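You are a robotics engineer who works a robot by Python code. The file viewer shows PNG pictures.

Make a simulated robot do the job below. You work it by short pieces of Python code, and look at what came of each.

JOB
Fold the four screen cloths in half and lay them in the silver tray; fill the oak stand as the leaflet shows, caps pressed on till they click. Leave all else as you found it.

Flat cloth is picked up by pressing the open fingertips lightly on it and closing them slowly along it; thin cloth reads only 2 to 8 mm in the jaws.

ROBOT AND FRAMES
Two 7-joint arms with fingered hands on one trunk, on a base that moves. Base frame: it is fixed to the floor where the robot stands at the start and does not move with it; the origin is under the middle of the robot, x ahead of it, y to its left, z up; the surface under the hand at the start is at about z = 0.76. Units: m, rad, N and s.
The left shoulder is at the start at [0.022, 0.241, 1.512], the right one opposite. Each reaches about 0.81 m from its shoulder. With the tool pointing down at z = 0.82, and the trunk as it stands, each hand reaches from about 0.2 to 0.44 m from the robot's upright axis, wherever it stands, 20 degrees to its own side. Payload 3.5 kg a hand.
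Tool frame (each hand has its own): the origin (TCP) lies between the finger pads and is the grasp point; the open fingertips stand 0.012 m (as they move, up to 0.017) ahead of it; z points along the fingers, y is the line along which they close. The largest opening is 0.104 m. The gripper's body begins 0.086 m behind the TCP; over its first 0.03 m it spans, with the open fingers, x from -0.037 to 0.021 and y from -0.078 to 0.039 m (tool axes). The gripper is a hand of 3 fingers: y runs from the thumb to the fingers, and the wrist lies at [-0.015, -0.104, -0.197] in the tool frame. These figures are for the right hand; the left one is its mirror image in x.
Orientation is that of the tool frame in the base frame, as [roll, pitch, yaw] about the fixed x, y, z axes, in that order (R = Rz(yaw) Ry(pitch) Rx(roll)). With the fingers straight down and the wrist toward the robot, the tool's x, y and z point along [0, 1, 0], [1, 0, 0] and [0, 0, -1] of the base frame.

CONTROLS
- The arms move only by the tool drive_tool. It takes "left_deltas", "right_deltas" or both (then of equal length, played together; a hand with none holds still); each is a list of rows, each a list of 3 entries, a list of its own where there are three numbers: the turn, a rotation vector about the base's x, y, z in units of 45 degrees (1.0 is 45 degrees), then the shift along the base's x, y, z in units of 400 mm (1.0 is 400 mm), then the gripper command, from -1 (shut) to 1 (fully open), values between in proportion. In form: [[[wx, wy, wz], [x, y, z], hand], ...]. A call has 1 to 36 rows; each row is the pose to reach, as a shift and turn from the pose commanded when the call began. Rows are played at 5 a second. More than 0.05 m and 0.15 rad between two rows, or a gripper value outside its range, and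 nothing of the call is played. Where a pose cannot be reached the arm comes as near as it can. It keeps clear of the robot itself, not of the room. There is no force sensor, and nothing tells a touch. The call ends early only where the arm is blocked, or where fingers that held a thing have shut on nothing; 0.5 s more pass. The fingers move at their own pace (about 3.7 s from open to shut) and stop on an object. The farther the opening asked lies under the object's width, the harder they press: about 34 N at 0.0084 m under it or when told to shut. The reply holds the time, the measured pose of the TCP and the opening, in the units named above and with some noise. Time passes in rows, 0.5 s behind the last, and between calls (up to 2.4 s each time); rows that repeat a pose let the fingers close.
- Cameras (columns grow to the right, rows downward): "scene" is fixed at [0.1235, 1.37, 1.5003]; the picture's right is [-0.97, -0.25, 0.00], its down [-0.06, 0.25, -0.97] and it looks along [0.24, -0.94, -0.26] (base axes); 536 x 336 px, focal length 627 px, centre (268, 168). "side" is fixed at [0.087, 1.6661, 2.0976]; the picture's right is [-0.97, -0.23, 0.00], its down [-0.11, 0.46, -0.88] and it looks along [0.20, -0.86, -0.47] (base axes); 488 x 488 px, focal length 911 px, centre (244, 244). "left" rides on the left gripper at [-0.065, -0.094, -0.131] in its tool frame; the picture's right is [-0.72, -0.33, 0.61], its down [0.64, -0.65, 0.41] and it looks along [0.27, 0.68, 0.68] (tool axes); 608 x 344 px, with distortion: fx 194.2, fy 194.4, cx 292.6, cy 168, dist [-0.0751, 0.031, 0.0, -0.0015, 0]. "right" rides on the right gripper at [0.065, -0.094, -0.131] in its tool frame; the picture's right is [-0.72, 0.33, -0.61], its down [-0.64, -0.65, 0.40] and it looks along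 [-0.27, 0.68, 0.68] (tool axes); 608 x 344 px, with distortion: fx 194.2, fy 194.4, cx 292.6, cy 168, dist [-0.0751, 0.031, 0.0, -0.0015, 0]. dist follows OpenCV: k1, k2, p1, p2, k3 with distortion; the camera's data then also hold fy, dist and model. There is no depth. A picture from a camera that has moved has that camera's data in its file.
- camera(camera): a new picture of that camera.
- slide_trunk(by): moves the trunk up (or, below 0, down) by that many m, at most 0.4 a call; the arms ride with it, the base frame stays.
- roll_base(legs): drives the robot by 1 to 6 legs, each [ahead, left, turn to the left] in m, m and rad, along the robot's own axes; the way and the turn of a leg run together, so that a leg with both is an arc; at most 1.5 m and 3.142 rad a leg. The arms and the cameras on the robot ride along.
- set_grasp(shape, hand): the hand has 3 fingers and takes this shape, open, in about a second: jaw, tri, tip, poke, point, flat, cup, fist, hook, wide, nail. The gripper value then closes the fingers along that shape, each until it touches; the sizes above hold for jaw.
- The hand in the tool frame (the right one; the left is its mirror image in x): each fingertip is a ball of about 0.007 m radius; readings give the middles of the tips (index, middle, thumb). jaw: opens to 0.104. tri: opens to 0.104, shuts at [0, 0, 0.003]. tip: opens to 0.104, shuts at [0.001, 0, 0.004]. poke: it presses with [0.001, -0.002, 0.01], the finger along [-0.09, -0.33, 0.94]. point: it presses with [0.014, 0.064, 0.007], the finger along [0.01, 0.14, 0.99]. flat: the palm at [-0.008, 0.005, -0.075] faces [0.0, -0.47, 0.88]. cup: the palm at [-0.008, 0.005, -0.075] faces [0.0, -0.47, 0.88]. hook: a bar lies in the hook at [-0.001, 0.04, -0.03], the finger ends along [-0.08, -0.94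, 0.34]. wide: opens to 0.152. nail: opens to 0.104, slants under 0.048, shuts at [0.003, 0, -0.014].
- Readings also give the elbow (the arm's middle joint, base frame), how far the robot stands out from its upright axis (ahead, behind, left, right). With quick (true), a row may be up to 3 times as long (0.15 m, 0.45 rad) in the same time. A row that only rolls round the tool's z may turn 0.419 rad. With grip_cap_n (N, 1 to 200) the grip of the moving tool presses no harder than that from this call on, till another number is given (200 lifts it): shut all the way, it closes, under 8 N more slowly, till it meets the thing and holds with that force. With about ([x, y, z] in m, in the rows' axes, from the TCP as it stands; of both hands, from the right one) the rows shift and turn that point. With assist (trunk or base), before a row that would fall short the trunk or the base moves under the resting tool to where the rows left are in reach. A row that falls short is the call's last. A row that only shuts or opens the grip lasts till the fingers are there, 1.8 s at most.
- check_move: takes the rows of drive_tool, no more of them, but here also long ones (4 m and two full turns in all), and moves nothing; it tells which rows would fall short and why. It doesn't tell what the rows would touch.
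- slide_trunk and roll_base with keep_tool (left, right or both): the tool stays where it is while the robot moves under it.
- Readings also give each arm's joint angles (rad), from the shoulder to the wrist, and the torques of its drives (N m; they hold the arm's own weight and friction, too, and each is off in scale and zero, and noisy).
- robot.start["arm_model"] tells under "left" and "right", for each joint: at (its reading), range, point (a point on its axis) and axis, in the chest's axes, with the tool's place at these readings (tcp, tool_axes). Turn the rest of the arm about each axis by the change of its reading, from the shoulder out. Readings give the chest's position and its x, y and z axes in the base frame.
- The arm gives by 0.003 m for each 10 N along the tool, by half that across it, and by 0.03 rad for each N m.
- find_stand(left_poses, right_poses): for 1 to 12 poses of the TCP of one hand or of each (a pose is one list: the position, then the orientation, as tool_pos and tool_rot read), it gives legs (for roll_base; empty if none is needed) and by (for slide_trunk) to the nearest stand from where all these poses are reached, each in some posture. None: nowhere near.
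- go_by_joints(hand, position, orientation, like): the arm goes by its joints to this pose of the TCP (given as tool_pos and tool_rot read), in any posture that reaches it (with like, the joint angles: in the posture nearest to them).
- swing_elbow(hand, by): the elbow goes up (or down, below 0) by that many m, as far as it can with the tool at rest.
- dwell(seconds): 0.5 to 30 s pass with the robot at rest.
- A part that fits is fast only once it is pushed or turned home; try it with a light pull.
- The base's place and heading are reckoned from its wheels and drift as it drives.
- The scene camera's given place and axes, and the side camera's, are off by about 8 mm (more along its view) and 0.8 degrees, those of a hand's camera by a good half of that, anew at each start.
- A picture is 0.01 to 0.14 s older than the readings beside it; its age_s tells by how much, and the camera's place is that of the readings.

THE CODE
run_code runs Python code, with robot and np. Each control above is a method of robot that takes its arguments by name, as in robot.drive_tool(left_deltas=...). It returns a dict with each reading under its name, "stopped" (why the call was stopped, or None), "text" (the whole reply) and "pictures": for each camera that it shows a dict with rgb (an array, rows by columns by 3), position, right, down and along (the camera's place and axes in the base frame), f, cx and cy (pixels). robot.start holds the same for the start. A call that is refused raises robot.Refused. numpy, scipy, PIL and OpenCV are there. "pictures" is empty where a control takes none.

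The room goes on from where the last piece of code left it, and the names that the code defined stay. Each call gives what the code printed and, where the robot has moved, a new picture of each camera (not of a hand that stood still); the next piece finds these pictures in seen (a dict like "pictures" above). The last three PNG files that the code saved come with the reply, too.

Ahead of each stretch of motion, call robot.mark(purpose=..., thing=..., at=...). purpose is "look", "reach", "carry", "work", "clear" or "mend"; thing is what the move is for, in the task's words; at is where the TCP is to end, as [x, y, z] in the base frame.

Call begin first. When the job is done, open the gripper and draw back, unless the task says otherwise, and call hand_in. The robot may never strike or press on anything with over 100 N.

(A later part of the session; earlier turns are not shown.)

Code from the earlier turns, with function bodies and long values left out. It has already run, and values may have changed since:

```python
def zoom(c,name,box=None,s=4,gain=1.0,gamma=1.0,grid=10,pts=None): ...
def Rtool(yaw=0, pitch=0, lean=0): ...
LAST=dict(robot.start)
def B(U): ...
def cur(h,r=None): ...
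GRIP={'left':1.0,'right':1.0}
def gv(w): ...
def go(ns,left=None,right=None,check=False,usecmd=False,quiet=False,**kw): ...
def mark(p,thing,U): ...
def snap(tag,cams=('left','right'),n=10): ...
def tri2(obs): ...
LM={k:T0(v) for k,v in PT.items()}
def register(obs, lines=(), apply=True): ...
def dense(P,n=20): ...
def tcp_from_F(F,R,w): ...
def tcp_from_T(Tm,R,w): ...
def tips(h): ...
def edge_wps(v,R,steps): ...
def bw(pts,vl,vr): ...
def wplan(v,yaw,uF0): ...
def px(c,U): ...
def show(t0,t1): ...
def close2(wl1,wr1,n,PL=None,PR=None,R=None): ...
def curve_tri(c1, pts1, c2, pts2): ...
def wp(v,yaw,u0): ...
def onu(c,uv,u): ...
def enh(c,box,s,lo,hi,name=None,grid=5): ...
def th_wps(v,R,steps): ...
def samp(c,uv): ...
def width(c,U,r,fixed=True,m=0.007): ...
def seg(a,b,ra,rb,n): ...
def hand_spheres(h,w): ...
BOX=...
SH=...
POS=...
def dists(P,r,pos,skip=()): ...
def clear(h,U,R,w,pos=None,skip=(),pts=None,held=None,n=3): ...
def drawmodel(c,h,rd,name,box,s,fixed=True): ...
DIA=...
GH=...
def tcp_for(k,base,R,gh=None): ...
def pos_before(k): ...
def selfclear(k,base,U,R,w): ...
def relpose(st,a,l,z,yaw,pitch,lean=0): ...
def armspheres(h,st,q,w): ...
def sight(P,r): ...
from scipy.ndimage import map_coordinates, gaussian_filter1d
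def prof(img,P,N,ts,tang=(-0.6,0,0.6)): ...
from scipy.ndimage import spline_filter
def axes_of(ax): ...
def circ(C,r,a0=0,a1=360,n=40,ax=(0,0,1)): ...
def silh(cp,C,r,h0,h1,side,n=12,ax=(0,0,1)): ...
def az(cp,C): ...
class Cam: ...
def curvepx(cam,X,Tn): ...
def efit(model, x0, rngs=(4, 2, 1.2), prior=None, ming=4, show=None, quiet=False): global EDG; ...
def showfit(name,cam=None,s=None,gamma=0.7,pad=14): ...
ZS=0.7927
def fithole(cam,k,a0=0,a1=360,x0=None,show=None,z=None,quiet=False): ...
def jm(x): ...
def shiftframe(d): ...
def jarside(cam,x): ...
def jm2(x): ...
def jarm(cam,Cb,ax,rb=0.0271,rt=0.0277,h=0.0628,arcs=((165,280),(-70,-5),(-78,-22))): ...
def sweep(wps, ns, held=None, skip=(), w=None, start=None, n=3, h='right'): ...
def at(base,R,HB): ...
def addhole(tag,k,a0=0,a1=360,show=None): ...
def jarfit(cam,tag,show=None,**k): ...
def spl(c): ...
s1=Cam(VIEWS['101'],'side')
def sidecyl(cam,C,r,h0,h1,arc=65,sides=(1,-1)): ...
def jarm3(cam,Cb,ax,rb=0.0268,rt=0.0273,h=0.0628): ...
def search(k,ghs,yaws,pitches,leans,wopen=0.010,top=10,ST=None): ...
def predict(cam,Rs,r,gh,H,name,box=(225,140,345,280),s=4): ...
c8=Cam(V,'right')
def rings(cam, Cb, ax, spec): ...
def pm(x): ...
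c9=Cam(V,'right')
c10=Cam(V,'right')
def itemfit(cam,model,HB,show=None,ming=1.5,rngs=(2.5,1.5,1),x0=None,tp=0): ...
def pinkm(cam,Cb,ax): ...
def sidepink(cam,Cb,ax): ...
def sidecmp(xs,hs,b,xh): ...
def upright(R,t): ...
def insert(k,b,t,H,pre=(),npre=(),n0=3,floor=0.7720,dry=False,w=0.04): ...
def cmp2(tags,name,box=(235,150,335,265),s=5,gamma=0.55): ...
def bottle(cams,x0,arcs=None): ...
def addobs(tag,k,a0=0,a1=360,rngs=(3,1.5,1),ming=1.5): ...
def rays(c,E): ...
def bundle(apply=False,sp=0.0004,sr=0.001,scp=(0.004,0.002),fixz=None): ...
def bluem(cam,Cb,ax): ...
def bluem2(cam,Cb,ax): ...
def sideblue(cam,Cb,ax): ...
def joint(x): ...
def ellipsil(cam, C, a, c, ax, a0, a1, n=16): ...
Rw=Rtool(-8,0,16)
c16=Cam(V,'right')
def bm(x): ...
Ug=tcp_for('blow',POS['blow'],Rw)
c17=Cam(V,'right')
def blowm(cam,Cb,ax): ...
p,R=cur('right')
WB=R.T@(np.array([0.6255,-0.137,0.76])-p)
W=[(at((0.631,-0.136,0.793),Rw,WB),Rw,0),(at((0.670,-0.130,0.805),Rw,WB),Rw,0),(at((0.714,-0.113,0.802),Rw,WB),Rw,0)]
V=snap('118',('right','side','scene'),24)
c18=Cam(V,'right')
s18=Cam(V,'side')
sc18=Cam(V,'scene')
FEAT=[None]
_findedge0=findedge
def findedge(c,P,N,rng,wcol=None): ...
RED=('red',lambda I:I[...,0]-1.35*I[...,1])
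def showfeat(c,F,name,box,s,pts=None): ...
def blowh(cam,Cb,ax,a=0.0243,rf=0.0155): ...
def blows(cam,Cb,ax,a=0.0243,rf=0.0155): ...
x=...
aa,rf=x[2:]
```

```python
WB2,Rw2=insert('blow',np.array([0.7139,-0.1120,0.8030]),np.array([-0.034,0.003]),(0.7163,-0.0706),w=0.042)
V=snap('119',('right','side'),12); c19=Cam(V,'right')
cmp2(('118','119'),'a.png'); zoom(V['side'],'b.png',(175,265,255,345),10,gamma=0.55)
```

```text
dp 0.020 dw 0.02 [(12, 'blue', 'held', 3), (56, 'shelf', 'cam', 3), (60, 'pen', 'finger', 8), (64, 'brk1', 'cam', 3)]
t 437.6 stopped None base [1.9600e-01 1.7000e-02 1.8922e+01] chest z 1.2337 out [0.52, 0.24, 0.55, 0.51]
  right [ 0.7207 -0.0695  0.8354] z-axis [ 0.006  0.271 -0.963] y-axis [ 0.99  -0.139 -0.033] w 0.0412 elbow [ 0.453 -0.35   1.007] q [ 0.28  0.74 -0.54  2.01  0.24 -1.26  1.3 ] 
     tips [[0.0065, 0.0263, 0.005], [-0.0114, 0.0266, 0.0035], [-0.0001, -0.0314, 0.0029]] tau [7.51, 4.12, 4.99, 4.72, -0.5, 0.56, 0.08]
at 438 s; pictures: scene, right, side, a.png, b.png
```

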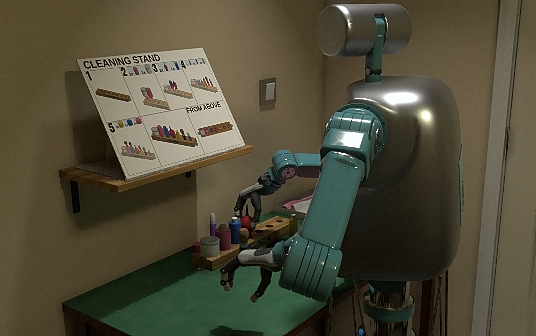

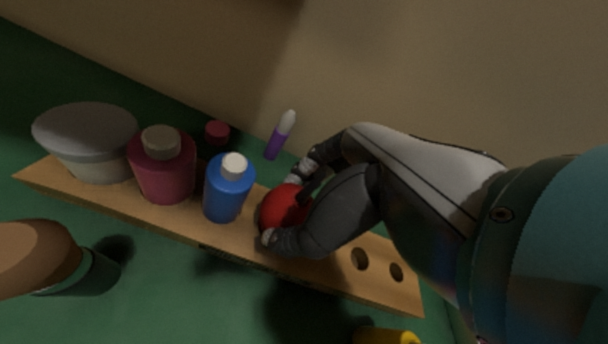

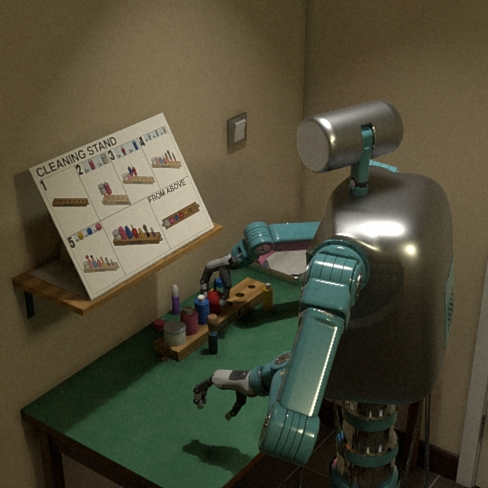

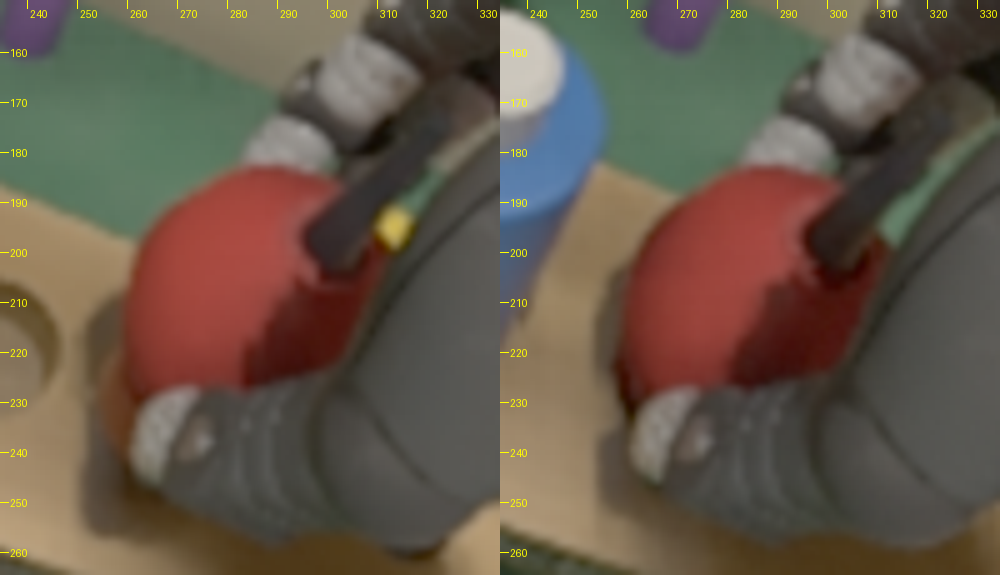

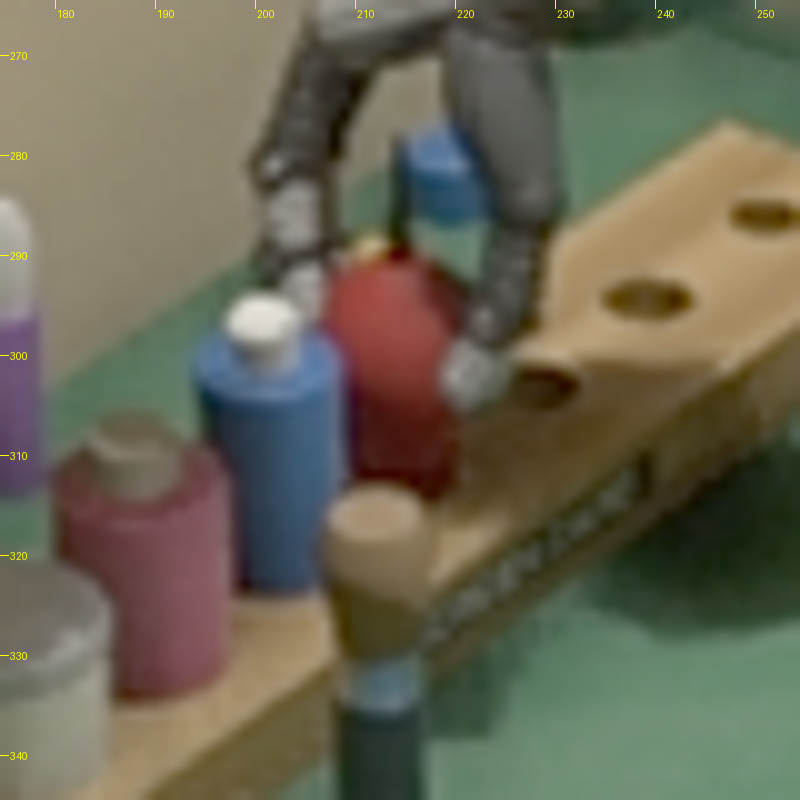

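```python
POS['blow']=np.array([0.7165,-0.0708,0.7717]); POS['yel'][:2]=(0.6415,-0.2122); SH['yel']=[(0,0.066,0.014),(0.066,0.078,0.007)]
Ry=Rtool(-12,0,12); GH['yel']=0.052; Ug=tcp_for('yel',POS['yel'],Ry)
Wp=[((0.714,-0.104,0.851),Rtool(-9,0,15),0.064),((0.668,-0.165,0.864),Rtool(-11,0,13),0.054),((0.644,-0.203,0.850),Ry,0.046),(Ug+[0,0,0.012],Ry,0.046)]
GRIP['right']=gv(0.064); sweep(Wp,[2,3,2,2],n=6); GRIP['right']=-1.0
p,R=cur('right')
mark('clear','red blower',Wp[0][0])
r=go([1],right=[(p,R,0.064)],quiet=True)
mark('reach','yellow bottle',Ug)
r=go([2,3,2,2],right=Wp)
V=snap('120',('right','side'),12); c20=Cam(V,'right')
def yelm(cam,Cb,ax): return rings(cam,Cb,ax,[('c',0.0782,0.0067,0,360),('c',0.0654,0.0136,-140,40),('s',0.014,0.006,0.052,-1),('c',0.002,0.014,-80,-10)])
x=efit(lambda x:yelm(c20,[x[0],x[1],0.76],[0,0,1]),POS['yel'][:2],rngs=(3,1.5,1),ming=2,show='a.png')
```

```text
dp 0.028 dw 0.02 [(6, 'blow', 'tip', 1), (10, 'yel', 'tip', 8), (23, 'stand', 'tip', 9), (45, 'blue', 'tip', 1), (55, 'table', 'tip', 9), (63, 'pen', 'finger', 1)]
t 441.2 stopped None base [1.9600e-01 1.7000e-02 1.8922e+01] chest z 1.2336 out [0.4, 0.24, 0.55, 0.6]
  right [ 0.6406 -0.2108  0.828 ] z-axis [ 0.045  0.208 -0.977] y-axis [ 0.979 -0.205  0.002] w 0.0453 elbow [ 0.386 -0.465  1.118] q [-0.43  1.2  -0.19  2.27  0.12 -1.    1.67] 
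     tips [[0.006, 0.0308, 0.0044], [-0.0107, 0.0296, 0.0043], [0.0, -0.0307, 0.0027]] tau [2.91, 6.44, 4.71, 3.6, -0.53, 0.09, 0.02]
fit [ 0.6416 -0.2116] | n,mean,sd [(45, -0.15, 0.21), (21, -0.13, 0.14), (10, 0.14, 0.08), (8, 0.21, 0.2)]
at 441 s; pictures: scene, right, side, a.png
```

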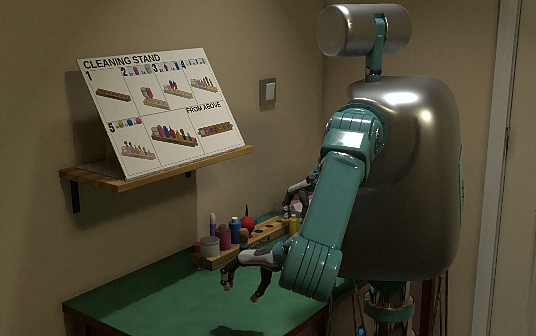

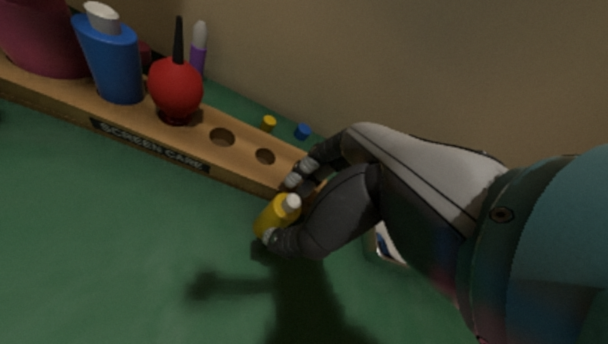

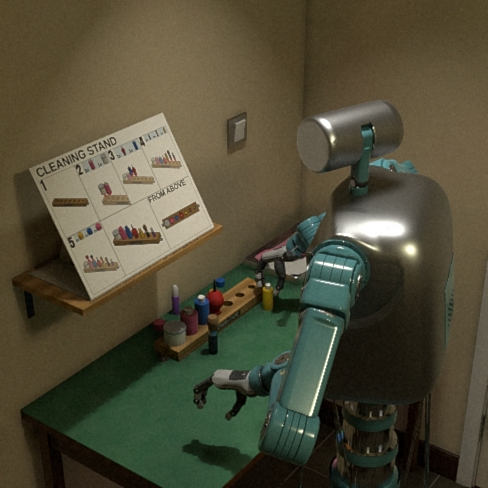

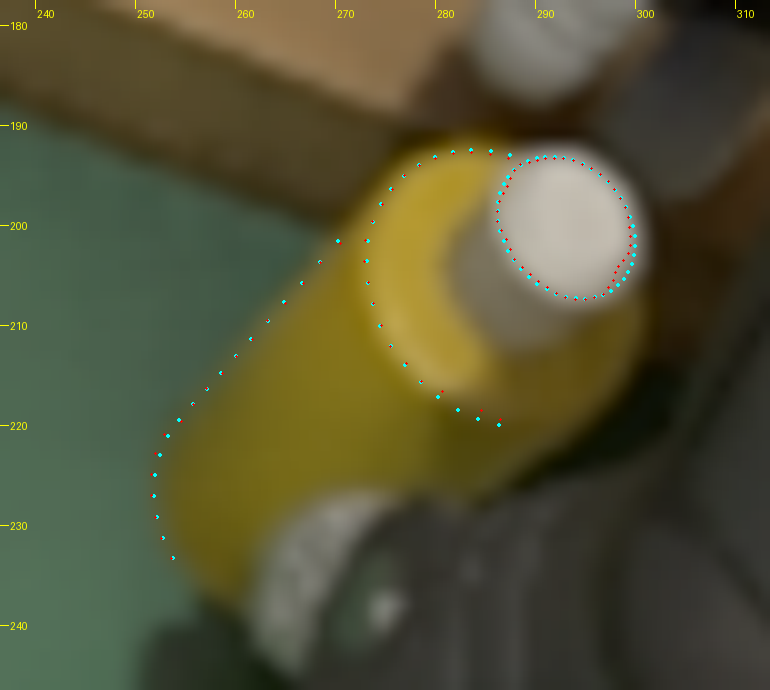

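```python
GPT=np.array([-0.002,-0.0012,0.0035]); POS['yel'][:2]=(0.6416,-0.2118); Ug=tcp_for('yel',POS['yel'],Ry)
r=go([2,1],right=[(Ug,Ry,0.040),(Ug,Ry,0.0)],grip_cap_n=10)
V=snap('121',('right',),12); c21=Cam(V,'right')
x21=efit(lambda x:yelm(c21,[x[0],x[1],0.76],[x[2],x[3],1]),[*POS['yel'][:2],0,0],rngs=(3,1.5,1),ming=2,show='c.png')
assert 0.015<LAST['right_gripper_width']<0.03 and np.hypot(*x21[2:])<0.08
p,R=cur('right'); YB=R.T@(np.array([x21[0],x21[1],0.76])-p)
W=[(at((0.646,-0.210,0.793),Ry,YB),Ry,0),(at((0.678,-0.196,0.805),Ry,YB),Ry,0),(at((0.714,-0.165,0.802),Ry,YB),Ry,0)]
sweep(W,[3,2,3],('yel',YB),skip=('table',),w=0.024,n=5)
mark('carry','yellow bottle to hole 5 of the oak stand',at((0.717,-0.127,0.772),Ry,YB))
r=go([3,2,3],right=W,usecmd=True)
V=snap('122',('right','side','scene'),24); c22=Cam(V,'right'); s22=Cam(V,'side'); sc22=Cam(V,'scene')
xh=efit(lambda x:[(c22,*circ([x[0],x[1],ZS],x[2],0,360,60))],[*LM['h5'][:2],0.0153],rngs=(3,1.5,1),ming=1.2)
p,R=cur('right'); b0=p+R@YB
def yelm2(cam,Cb,ax): return rings(cam,Cb,ax,[('c',0.0782,0.0066,0,360),('c',0.0654,0.0135,-140,25),('s',0.014,0.006,0.052,-1),('c',0.002,0.014,-80,20)])
b22,t22=itemfit(c22,yelm2,YB,'a.png',x0=[b0[0],b0[1],*x21[2:]],rngs=(3,2,1))
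def sideyel(cam,Cb,ax): return rings(cam,Cb,ax,[('c',0.0782,0.0064,100,260),('c',0.002,0.0136,-65,65),('s',0.0136,0.006,0.04,-1),('s',0.0136,0.006,0.035,1)])
xj=efit(lambda x:yelm2(c22,x[:3],[x[3],x[4],1])+sideyel(s22,x[:3],[x[3],x[4],1])+sideyel(sc22,x[:3],[x[3],x[4],1]),[*b22,*t22],rngs=(1.5,1,1),ming=2); showfit('b.png',s22)
```

```text
t 443.5 stopped None base [1.9600e-01 1.7000e-02 1.8922e+01] chest z 1.2336 out [0.4, 0.24, 0.55, 0.59]
  right [ 0.6436 -0.211   0.8151] z-axis [ 0.037  0.203 -0.978] y-axis [ 0.979 -0.206 -0.005] w 0.0229 elbow [ 0.384 -0.46   1.106] q [-0.38  1.16 -0.23  2.23  0.12 -0.99  1.63] 
     tips [[0.0055, 0.0173, 0.0037], [-0.0104, 0.0177, 0.0031], [0.0009, -0.0188, 0.0024]] tau [3.47, 6.63, 5.05, 3.67, -0.48, 0.25, 0.06]
fit [ 0.6409 -0.2115  0.0082 -0.0117] | n,mean,sd [(40, -0.11, 0.1), (19, -0.02, 0.34), (10, 0.11, 0.04), (8, 0.07, 0.28)]
dp 0.021 dw 0.00 [(8, 'stand', 'held', 4), (56, 'blow', 'held', 8), (68, 'capY', 'held', 8), (98, 'wall', 'finger', 8), (106, 'capB', 'held', 8)]
t 445.5 stopped None base [1.9600e-01 1.7000e-02 1.8922e+01] chest z 1.2336 out [0.48, 0.24, 0.55, 0.57]
  right [ 0.7167 -0.1643  0.8576] z-axis [ 0.035  0.202 -0.979] y-axis [ 0.979 -0.204 -0.006] w 0.0223 elbow [ 0.434 -0.419  1.063] q [ 0.1   1.01 -0.38  2.13  0.34 -1.2   1.38] 
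     tips [[0.0055, 0.0173, 0.0037], [-0.0104, 0.0177, 0.0031], [0.0009, -0.0188, 0.0024]] tau [5.7, 6.99, 5.92, 4.0, -0.54, 0.42, 0.14]
fit [ 0.7165 -0.1264  0.0154] | n,mean,sd [(60, -0.01, 0.15)]
fit [ 0.7144 -0.1644  0.0014 -0.0192] | n,mean,sd [(34, 0.05, 0.16), (20, 0.04, 0.54), (10, 0.12, 0.07), (9, -0.04, 0.23)]
  bottom-expected mm [0.36 0.52] tilt deg [ 0.1 -1.1] z 0.8025
fit [ 0.7141 -0.1643  0.8034 -0.0039 -0.0168] | n,mean,sd [(35, 0.08, 0.22), (19, 0.3, 0.6), (10, 0.12, 0.06), (10, -0.05, 0.2), (20, 0.01, 0.03), (16, -0.02, 0.23), (9, -0.18, 0.23), (10, 0.45, 0.09), (19, 0.01, 0.07), (16, 0.25, 0.13), (10, -0.35, 0.06), (10, 0.0, 0.08)]
at 446 s; pictures: scene, right, side, c.png, a.png, b.png
```

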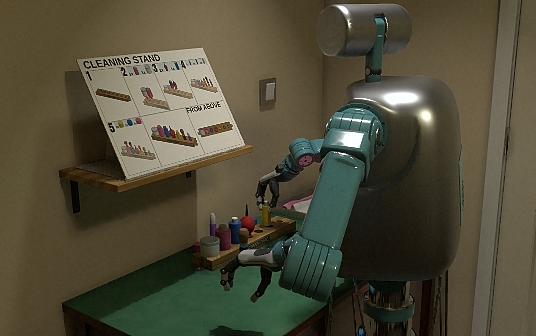

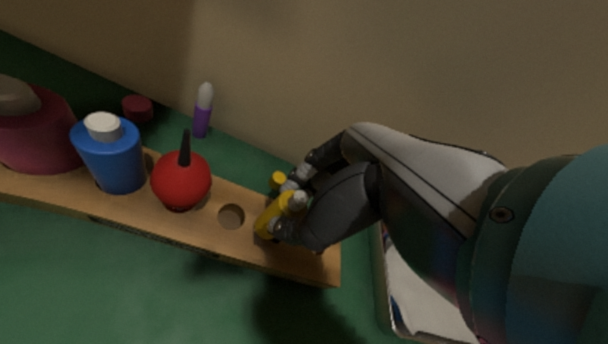

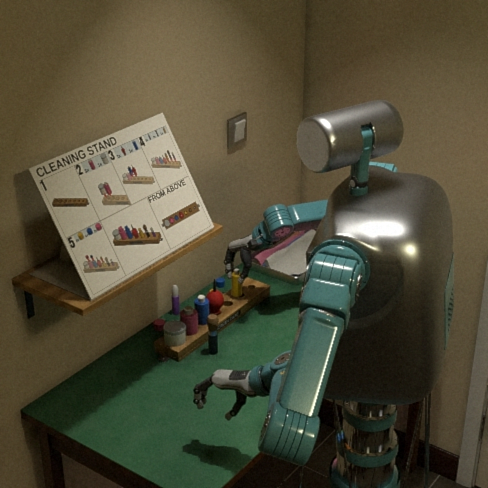

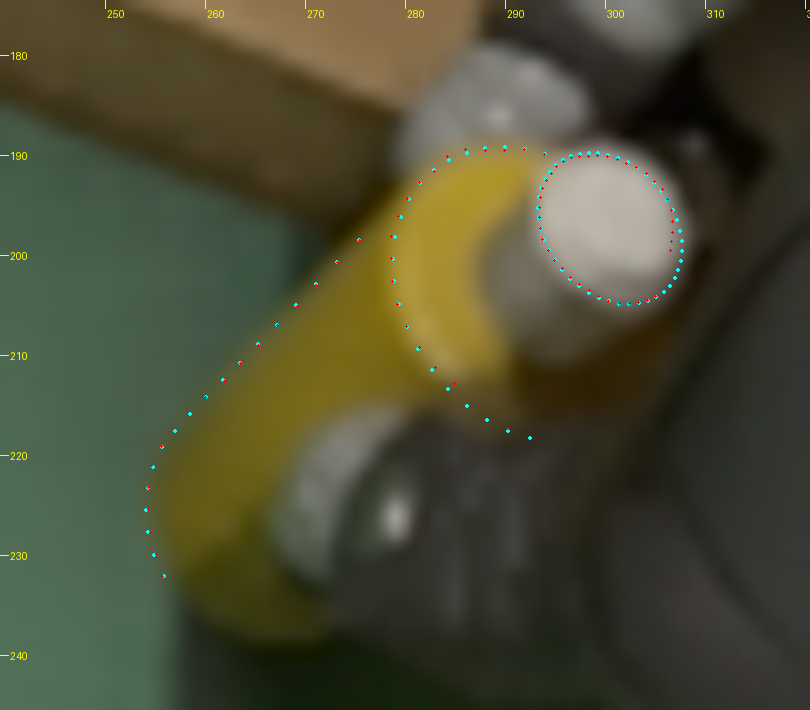

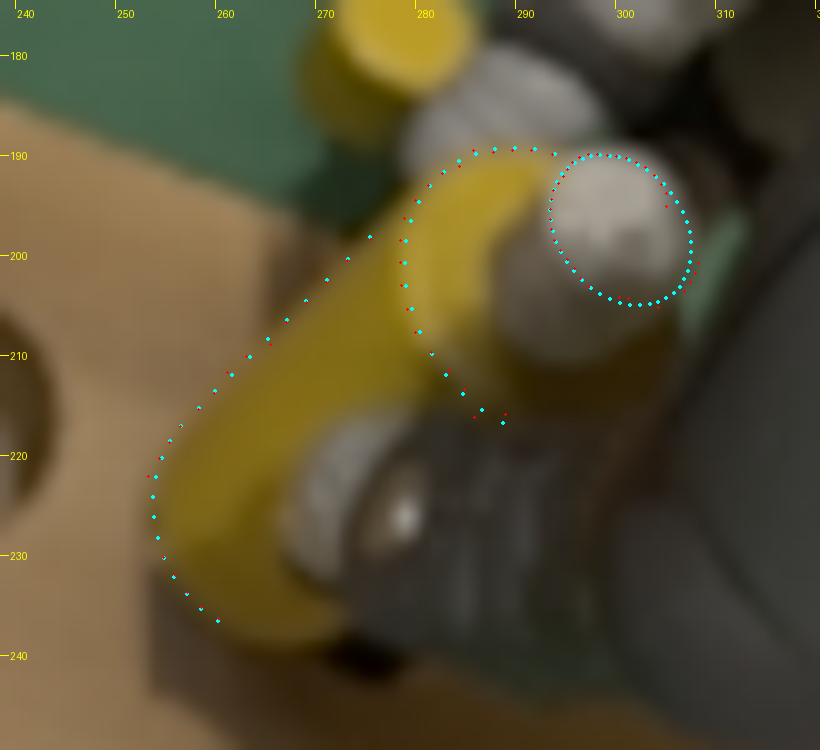

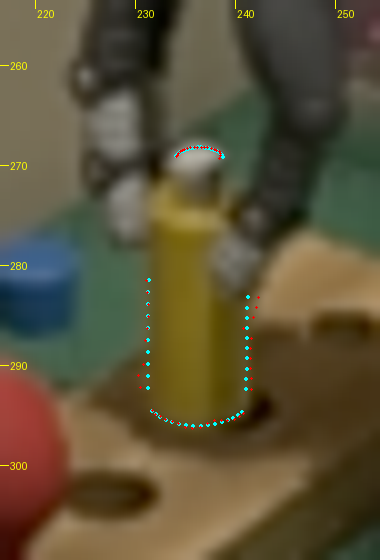

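```python
YB2,Ry2=insert('yel',np.array([0.7139,-0.1645,0.8028]),np.array([-0.002,-0.018]),(0.7165,-0.1265),w=0.024)
V=snap('123',('right','side'),12); c23=Cam(V,'right')
cmp2(('122','123'),'a.png'); zoom(V['side'],'b.png',(175,255,265,345),9,gamma=0.55)
```

```text
dp 0.019 dw 0.01 [(17, 'blow', 'held', 3), (69, 'capY', 'held', 1), (79, 'blue', 'held', 3), (89, 'shelf', 'cam', 3)]
t 447.7 stopped None base [1.9600e-01 1.7000e-02 1.8922e+01] chest z 1.2339 out [0.49, 0.24, 0.55, 0.54]
  right [ 0.7196 -0.1261  0.8261] z-axis [ 0.04   0.185 -0.982] y-axis [ 0.979 -0.204  0.002] w 0.0223 elbow [ 0.441 -0.381  1.026] q [ 0.2   0.85 -0.51  2.04  0.2  -1.25  1.36] 
     tips [[0.0055, 0.0173, 0.0037], [-0.0104, 0.0177, 0.0031], [0.0003, -0.0202, 0.0036]] tau [7.55, 5.21, 5.33, 4.39, -0.44, 0.28, 0.01]
at 448 s; pictures: scene, right, side, a.png, b.png
```

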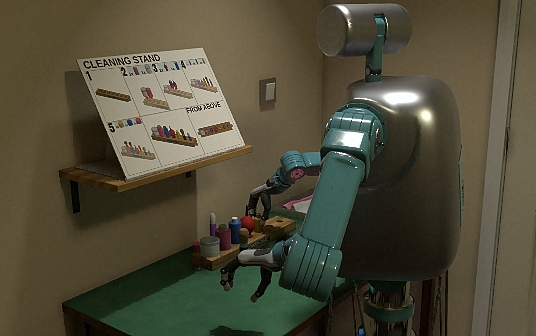

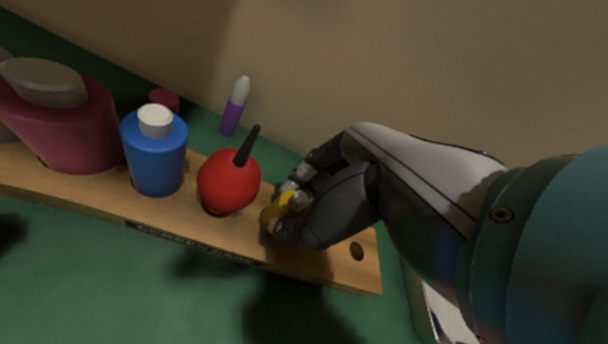

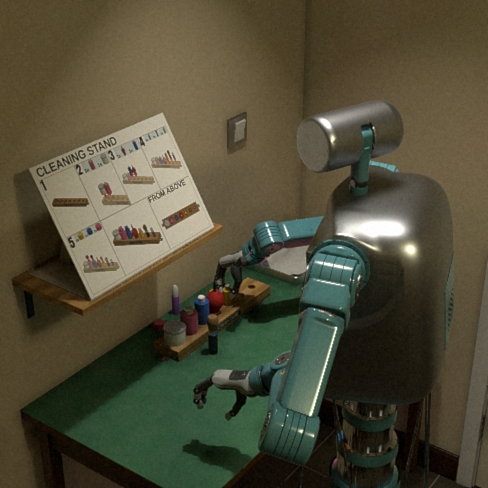

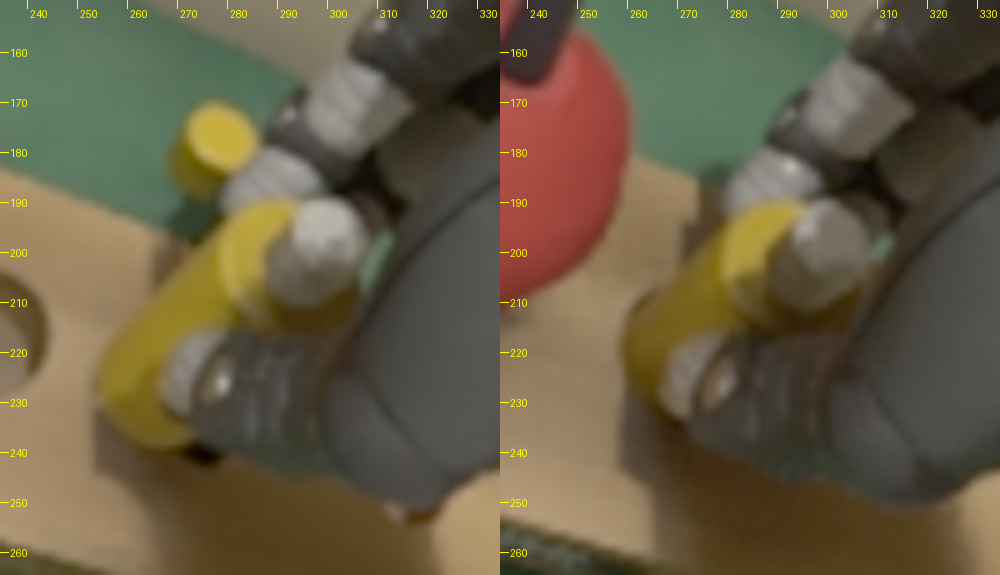

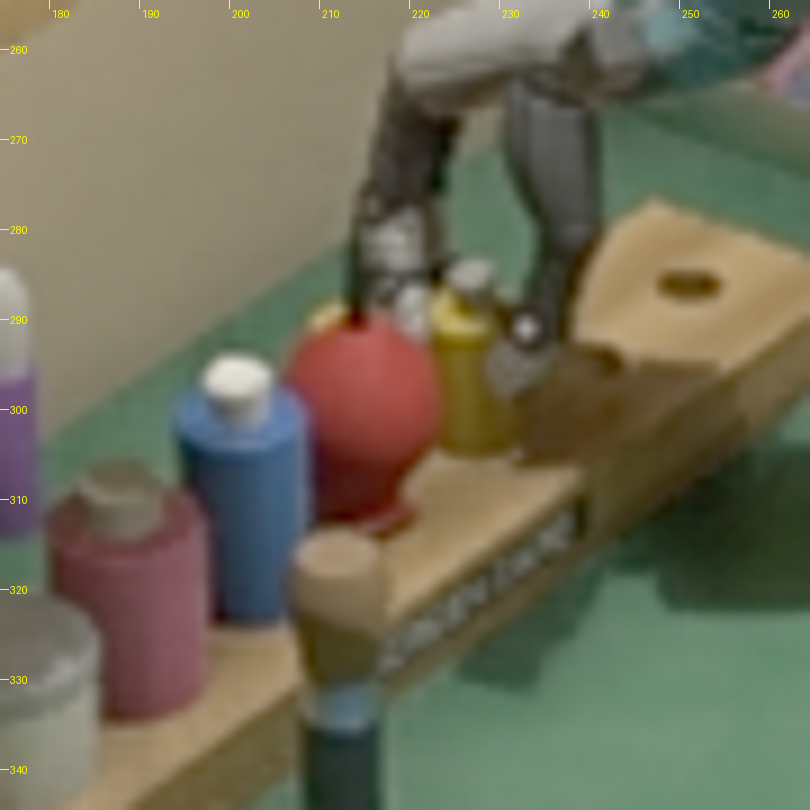

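```python
POS['yel']=np.array([0.7166,-0.1267,0.7717])
def brm(x):
    u,v,r,hh,rt,ht=x; C=[u,v,0.76]; Z=(0,0,1); out=[]
    for c in (c8,c9,c16,c17,s1): out+=rings(c,C,Z,[('c',0.001,r,-65,65),('s',r,0.004,0.04,-1),('s',r,0.004,0.04,1),('c',hh,r,-55,55)])
    for c in (c8,c9,c10): out+=rings(c,C,Z,[('c',ht,rt,-100,100)])
    return out
xr=efit(brm,[0.6385,0.0386,0.012,0.05,0.011,0.110],rngs=(3,1.5,1),ming=2); showfit('a.png',c9,pad=20); showfit('b.png',c16,pad=50); showfit('c.png',s1,pad=25)
```

```text
fit [0.6385 0.0401 0.0125 0.0503 0.0105 0.1071] | n,mean,sd [(5, -0.51, 0.32), (6, -0.07, 0.4), (3, -0.63, 0.05), (2, -0.35, 0.78), (5, -0.18, 0.42), (4, 0.43, 0.39), (5, 0.17, 0.56), (3, 0.96, 0.36), (3, -0.23, 0.26), (4, 0.24, 0.37), (5, -0.37, 0.43), (4, 0.7, 0.26), (8, 0.37, 0.83), (10, -0.09, 0.07), (10, -0.14, 0.01), (2, -1.32, 0.01), (16, -0.36, 0.59), (12, 0.27, 0.57), (7, 0.21, 0.79)]
at 448 s; pictures: a.png, b.png, c.png
```

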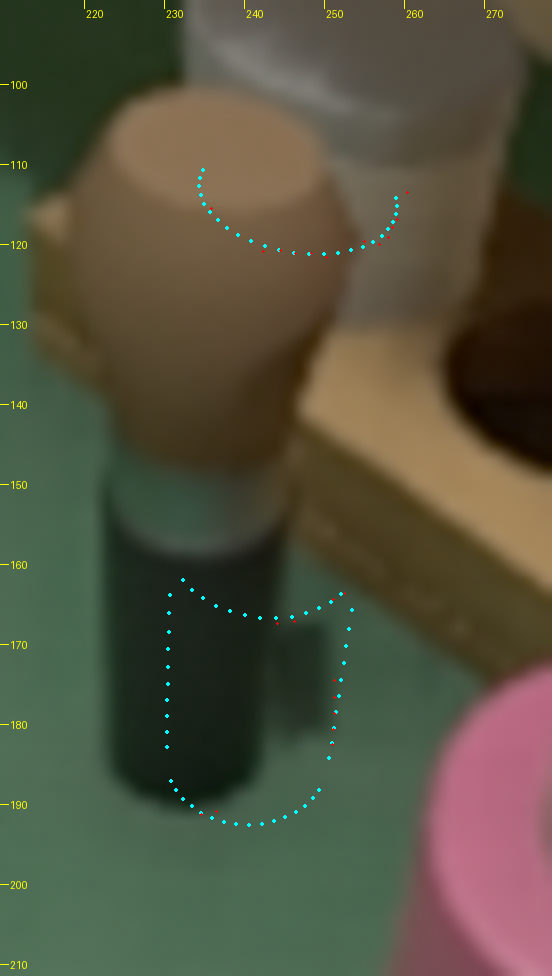

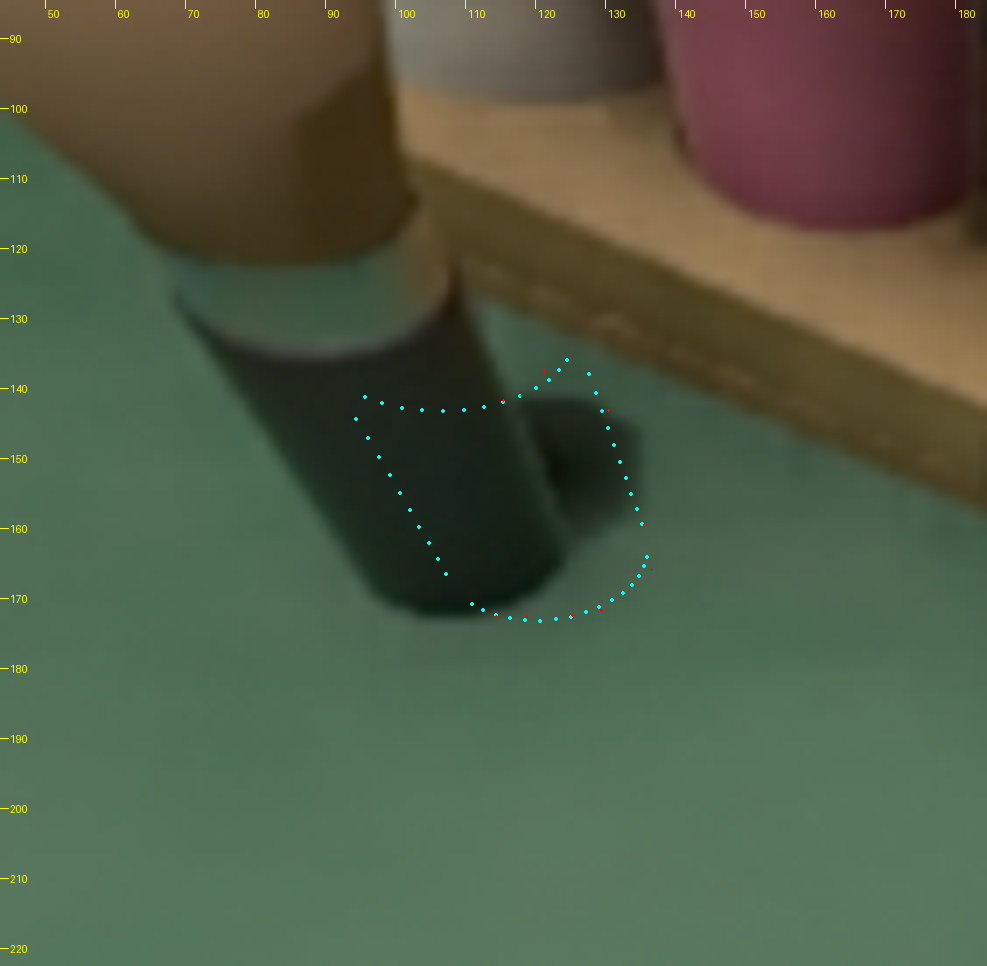

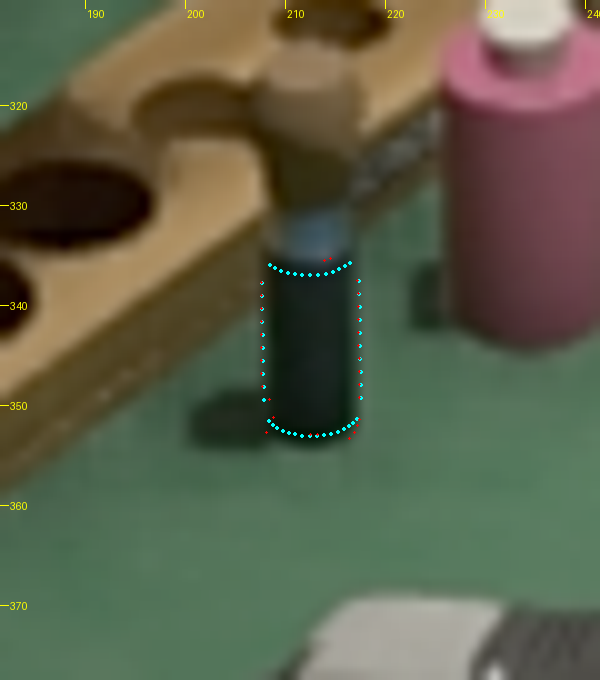

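```python
print(tri2([(c9.c(),(236,108),0),(c10.c(),(160,224),0),(s1.c(),(212.3,316),1)]))
print(c9.onz((232.5,184),0.76),c16.onz((110,165),0.76))
xr=efit(brm,[0.632,0.047,0.012,0.056,0.0105,0.114],rngs=(4,2,1),ming=2); showfit('a.png',c9,pad=20); showfit('b.png',c16,pad=50); showfit('c.png',s1,pad=25)
```

```text
(array([0.6327, 0.0464, 0.8708]), [np.float64(0.0011), np.float64(0.0011), np.float64(0.0002)])
[0.63225115 0.04775157 0.76      ] [0.63230931 0.04872513 0.76      ]
fit [0.6332 0.0482 0.0124 0.0608 0.0113 0.1106] | n,mean,sd [(16, 0.02, 0.13), (10, -0.18, 0.12), (7, -0.9, 0.27), (13, 0.09, 0.5), (16, 0.08, 0.1), (10, -0.23, 0.15), (8, -0.11, 0.74), (13, 0.12, 0.4), (16, -0.34, 0.22), (10, -0.26, 0.15), (10, 0.1, 0.24), (13, -0.15, 0.76), (16, -0.54, 0.22), (10, -0.15, 0.16), (10, 0.17, 0.3), (13, -0.17, 0.95), (16, -0.61, 0.09), (10, 0.27, 0.13), (10, 0.2, 0.03), (13, -0.19, 0.28), (20, -0.09, 0.46), (20, -0.16, 0.51), (24, 0.27, 0.78)]
at 448 s; pictures: a.png, b.png, c.png
```

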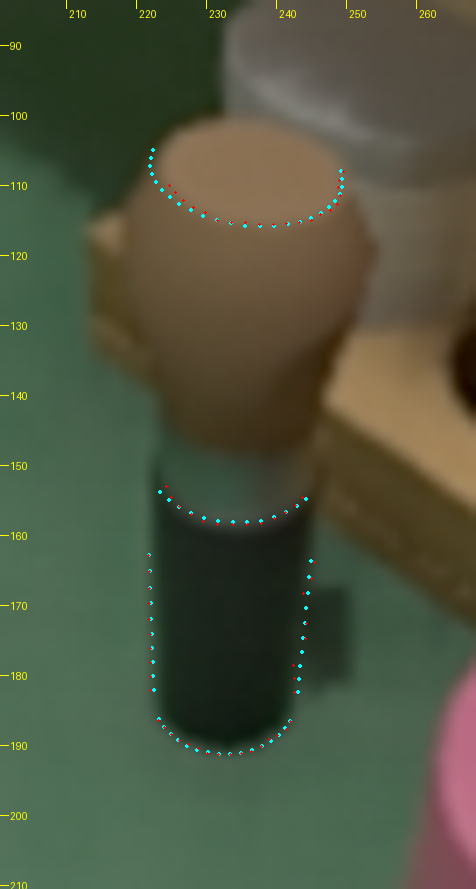

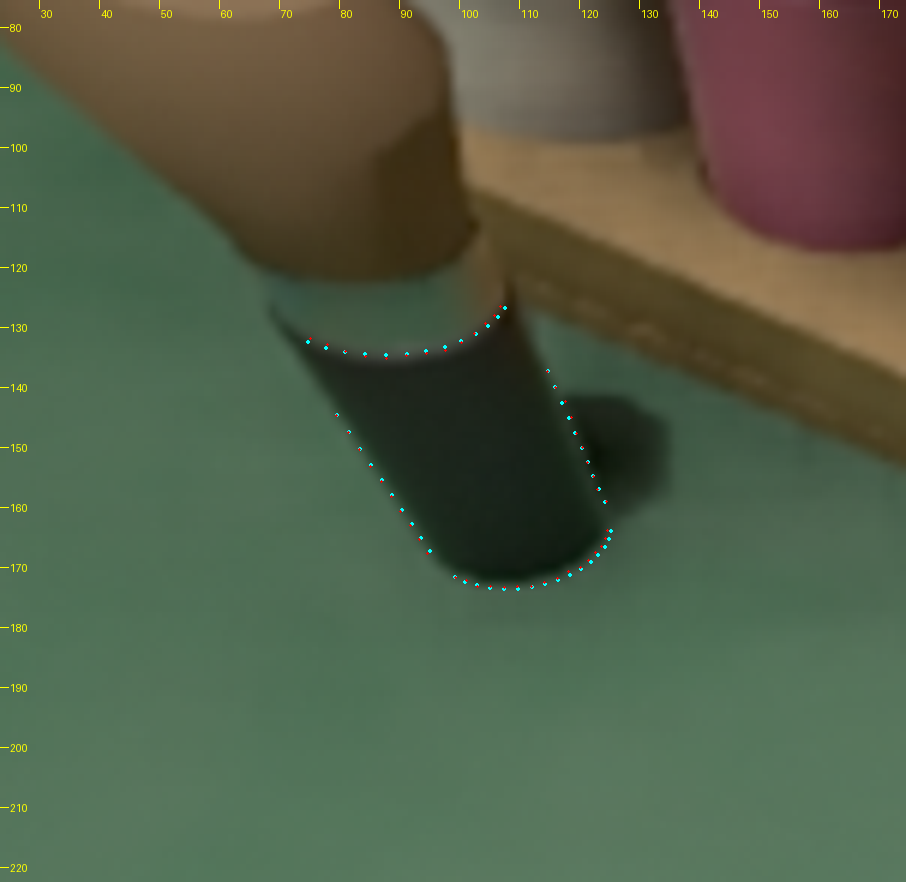

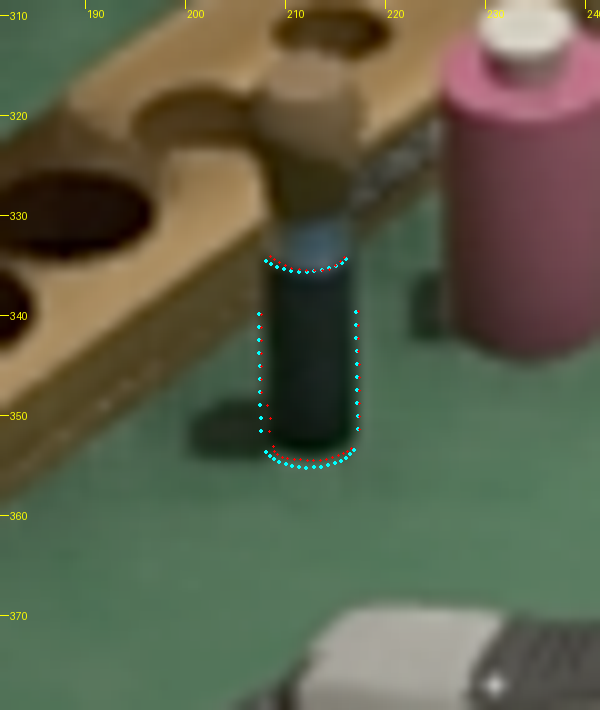

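```python
POS['brush'][:2]=(0.6332,0.0478); SH['brush']=[(0,0.074,0.0123),(0.074,0.111,0.0148)]; SH['head']=[(0.074,0.111,0.0148)]; GH['brush']=0.048; DIA['brush']=0.0245
for lean in (14,20,26):
    o=[]
    for yaw in (-50,-40,-30,-20,-10):
        R=Rtool(yaw,0,lean); U=tcp_for('brush',POS['brush'],R); o.append((yaw,clear('right',U,R,0.044,skip=('brush',),n=1)[0],clear('right',U+[0,0,0.042],R,0.02,skip=('brush',),n=1)[0][0]))
    A,lab=hand_spheres('right',0.019); P=A[:,:3]@R.T+U; d=dists(P,A[:,3],{'head':POS['brush']},skip=tuple(BOX))['head']; print(lean,o,'head',d.min().round(4),lab[d.argmin()])
Rr=Rtool(-32,0,22); Ug=tcp_for('brush',POS['brush'],Rr); xh_=Rr[:,0]*[1,1,0]; xh_/=np.linalg.norm(xh_)
Wp=[((0.716,-0.138,0.860),Rtool(-12,0,12),0.046),((0.660,-0.132,0.876),Rtool(-16,0,14),0.046),((0.608,-0.050,0.856),Rtool(-27,0,20),0.046),(Ug-0.04*xh_+[0,0,0.026],Rr,0.046),(Ug+[0,0,0.010],Rr,0.046)]
GRIP['right']=gv(0.046); sweep(Wp,[2,2,4,2,3],n=7); go([2,2,4,2,3],right=Wp,check=True); GRIP['right']=-1.0
```

```text
14 [(-50, (16, 'stand', 'tip'), 35), (-40, (15, 'stand', 'tip'), 32), (-30, (13, 'pink', 'finger'), 29), (-20, (8, 'pink', 'finger'), 28), (-10, (6, 'pink', 'finger'), 28)] head 0.0068 finger
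20 [(-50, (17, 'stand', 'tip'), 36), (-40, (15, 'stand', 'tip'), 33), (-30, (14, 'stand', 'tip'), 30), (-20, (11, 'pink', 'finger'), 29), (-10, (7, 'pink', 'finger'), 28)] head 0.0065 finger
26 [(-50, (18, 'stand', 'tip'), 37), (-40, (16, 'stand', 'tip'), 34), (-30, (15, 'stand', 'tip'), 32), (-20, (12, 'stand', 'tip'), 29), (-10, (8, 'pink', 'finger'), 28)] head 0.0064 finger
dp 0.035 dw 0.06 [(7, 'yel', 'tip', 1), (11, 'brush', 'tip', 11), (19, 'pink', 'finger', 13), (22, 'stand', 'tip', 13), (29, 'blue', 'finger', 13), (30, 'blow', 'tip', 1), (46, 'jar', 'tip', 13)]
every row is in reach
right fingertips at the last pose, as now bent (base frame): [[0.623, -0.182, 0.82], [0.611, -0.192, 0.814], [0.595, -0.156, 0.819]]
at 448 s; pictures: scene, side
```

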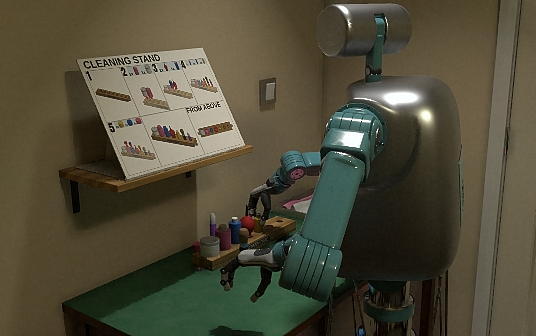

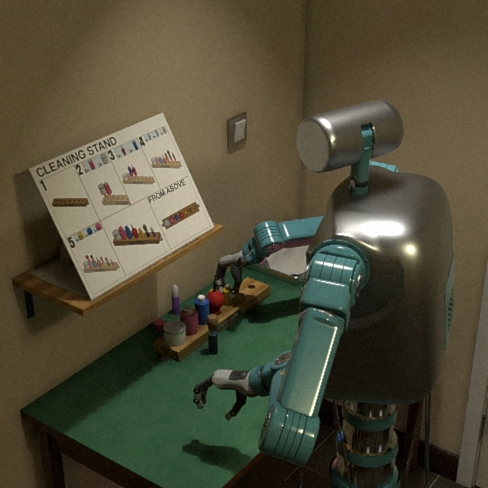

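```python
Rr=Rtool(-36,0,22); Ug=tcp_for('brush',POS['brush'],Rr); xh_=Rr[:,0]*[1,1,0]; xh_/=np.linalg.norm(xh_)
Wp=[((0.7165,-0.138,0.862),Rtool(-12,0,12),0.046),((0.660,-0.132,0.878),Rtool(-17,0,14),0.046),((0.606,-0.050,0.856),Rtool(-30,0,20),0.046),(Ug-0.04*xh_+[0,0,0.026],Rr,0.046),(Ug+[0,0,0.010],Rr,0.046)]
p,R=cur('right')
mark('clear','yellow bottle',Wp[0][0])
r=go([1],right=[(p,R,0.046)],quiet=True)
mark('reach','brush',Ug)
r=go([3,2,4,2,3],right=Wp)
V=snap('124',('right','side'),12); c24=Cam(V,'right')
def brh(cam,Cb,ax): return rings(cam,Cb,ax,[('c',0.1106,0.0110,-170,60),('s',0.0122,0.004,0.045,-1),('c',0.001,0.0122,-80,-20)])
x=efit(lambda x:brh(c24,[x[0],x[1],0.76],[0,0,1]),POS['brush'][:2],rngs=(3,1.5,1),ming=2,show='a.png')
```

```text
t 452.3 stopped None base [1.9600e-01 1.7000e-02 1.8922e+01] chest z 1.2333 out [0.46, 0.24, 0.55, 0.36]
  right [0.6348 0.0479 0.8216] z-axis [ 0.22   0.301 -0.928] y-axis [ 0.809 -0.588  0.001] w 0.0453 elbow [ 0.4   -0.216  0.938] q [ 0.24  0.23 -0.82  1.97 -0.46 -1.7   1.82] 
     tips [[0.0061, 0.0297, 0.0037], [-0.0109, 0.0302, 0.0032], [-0.0006, -0.0305, 0.003]] tau [6.63, -1.14, 1.98, 5.87, -0.52, 0.35, 0.02]
fit [0.6336 0.0472] | n,mean,sd [(28, -0.05, 0.14), (9, -0.63, 0.06), (4, 0.53, 0.82)]
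at 452 s; pictures: scene, right, side, a.png
```

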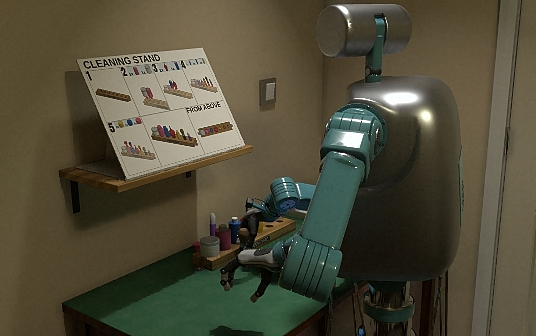

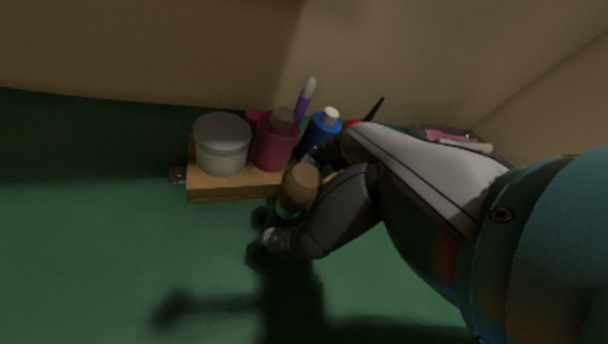

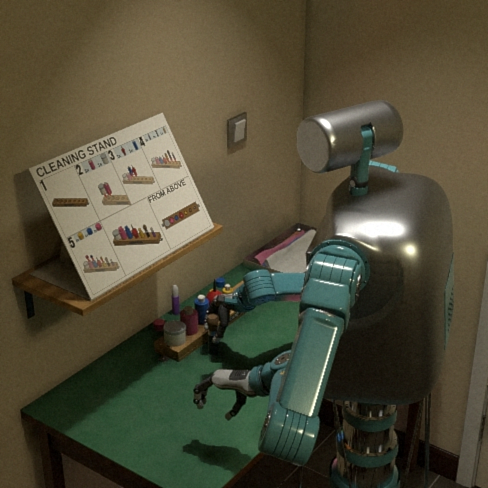

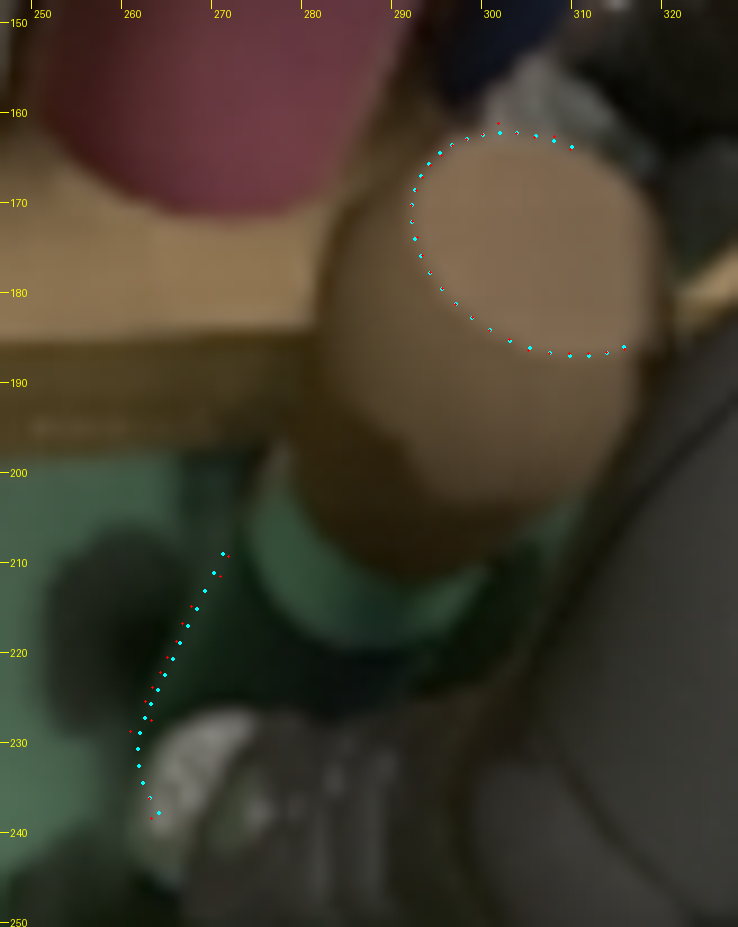

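```python
POS['brush'][:2]=(0.6334,0.0475); Ug=tcp_for('brush',POS['brush'],Rr)
r=go([2,1],right=[(Ug,Rr,0.037),(Ug,Rr,0.0)],grip_cap_n=10)
V=snap('125',('right',),12); c25=Cam(V,'right')
def brh(cam,Cb,ax): return rings(cam,Cb,ax,[('c',0.1106,0.0110,-170,40),('c',0.0608,0.0120,-75,-5),('s',0.0122,0.004,0.045,-1),('c',0.001,0.0122,-80,-20)])
x25=efit(lambda x:brh(c25,[x[0],x[1],0.76],[x[2],x[3],1]),[*POS['brush'][:2],0,0],rngs=(3,1.5,1),ming=2,show='c.png')
assert 0.012<LAST['right_gripper_width']<0.028 and np.hypot(*x25[2:])<0.08
p,R=cur('right'); RB=R.T@(np.array([x25[0],x25[1],0.76])-p)
Rr2=Rtool(-15,0,22); Rm=Rtool(-30,0,22); Rm2=Rtool(-20,0,22)
W=[(at((0.628,0.030,0.783),Rr,RB),Rr,0),(at((0.622,-0.075,0.803),Rm,RB),Rm,0),(at((0.660,-0.170,0.807),Rm2,RB),Rm2,0),(at((0.7140,-0.186,0.803),Rr2,RB),Rr2,0)]
sweep(W,[2,4,3,3],('brush',RB),skip=('table',),w=0.02,n=6)
```

```text
t 454.8 stopped None base [1.9600e-01 1.7000e-02 1.8922e+01] chest z 1.2333 out [0.46, 0.24, 0.55, 0.36]
  right [0.6345 0.0465 0.8125] z-axis [ 0.222  0.302 -0.927] y-axis [ 0.809 -0.588  0.001] w 0.0186 elbow [ 0.397 -0.219  0.938] q [ 0.23  0.23 -0.82  1.95 -0.47 -1.66  1.84] 
     tips [[0.0058, 0.0157, 0.0037], [-0.0105, 0.0151, 0.0036], [-0.0001, -0.0181, 0.0031]] tau [6.52, -1.29, 1.83, 5.52, -0.62, 0.25, 0.05]
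fit [ 0.6339  0.0486 -0.0035 -0.0228] | n,mean,sd [(26, 0.0, 0.16), (6, -0.52, 0.32), (10, 0.06, 0.21), (4, 0.33, 0.06)]
dp 0.040 dw 0.07 [(10, 'stand', 'held', 12), (31, 'pink', 'finger', 1), (33, 'yel', 'held', 11), (35, 'blue', 'finger', 1), (41, 'blow', 'finger', 5), (56, 'jar', 'tip', 1)]
at 455 s; pictures: scene, right, side, c.png
```

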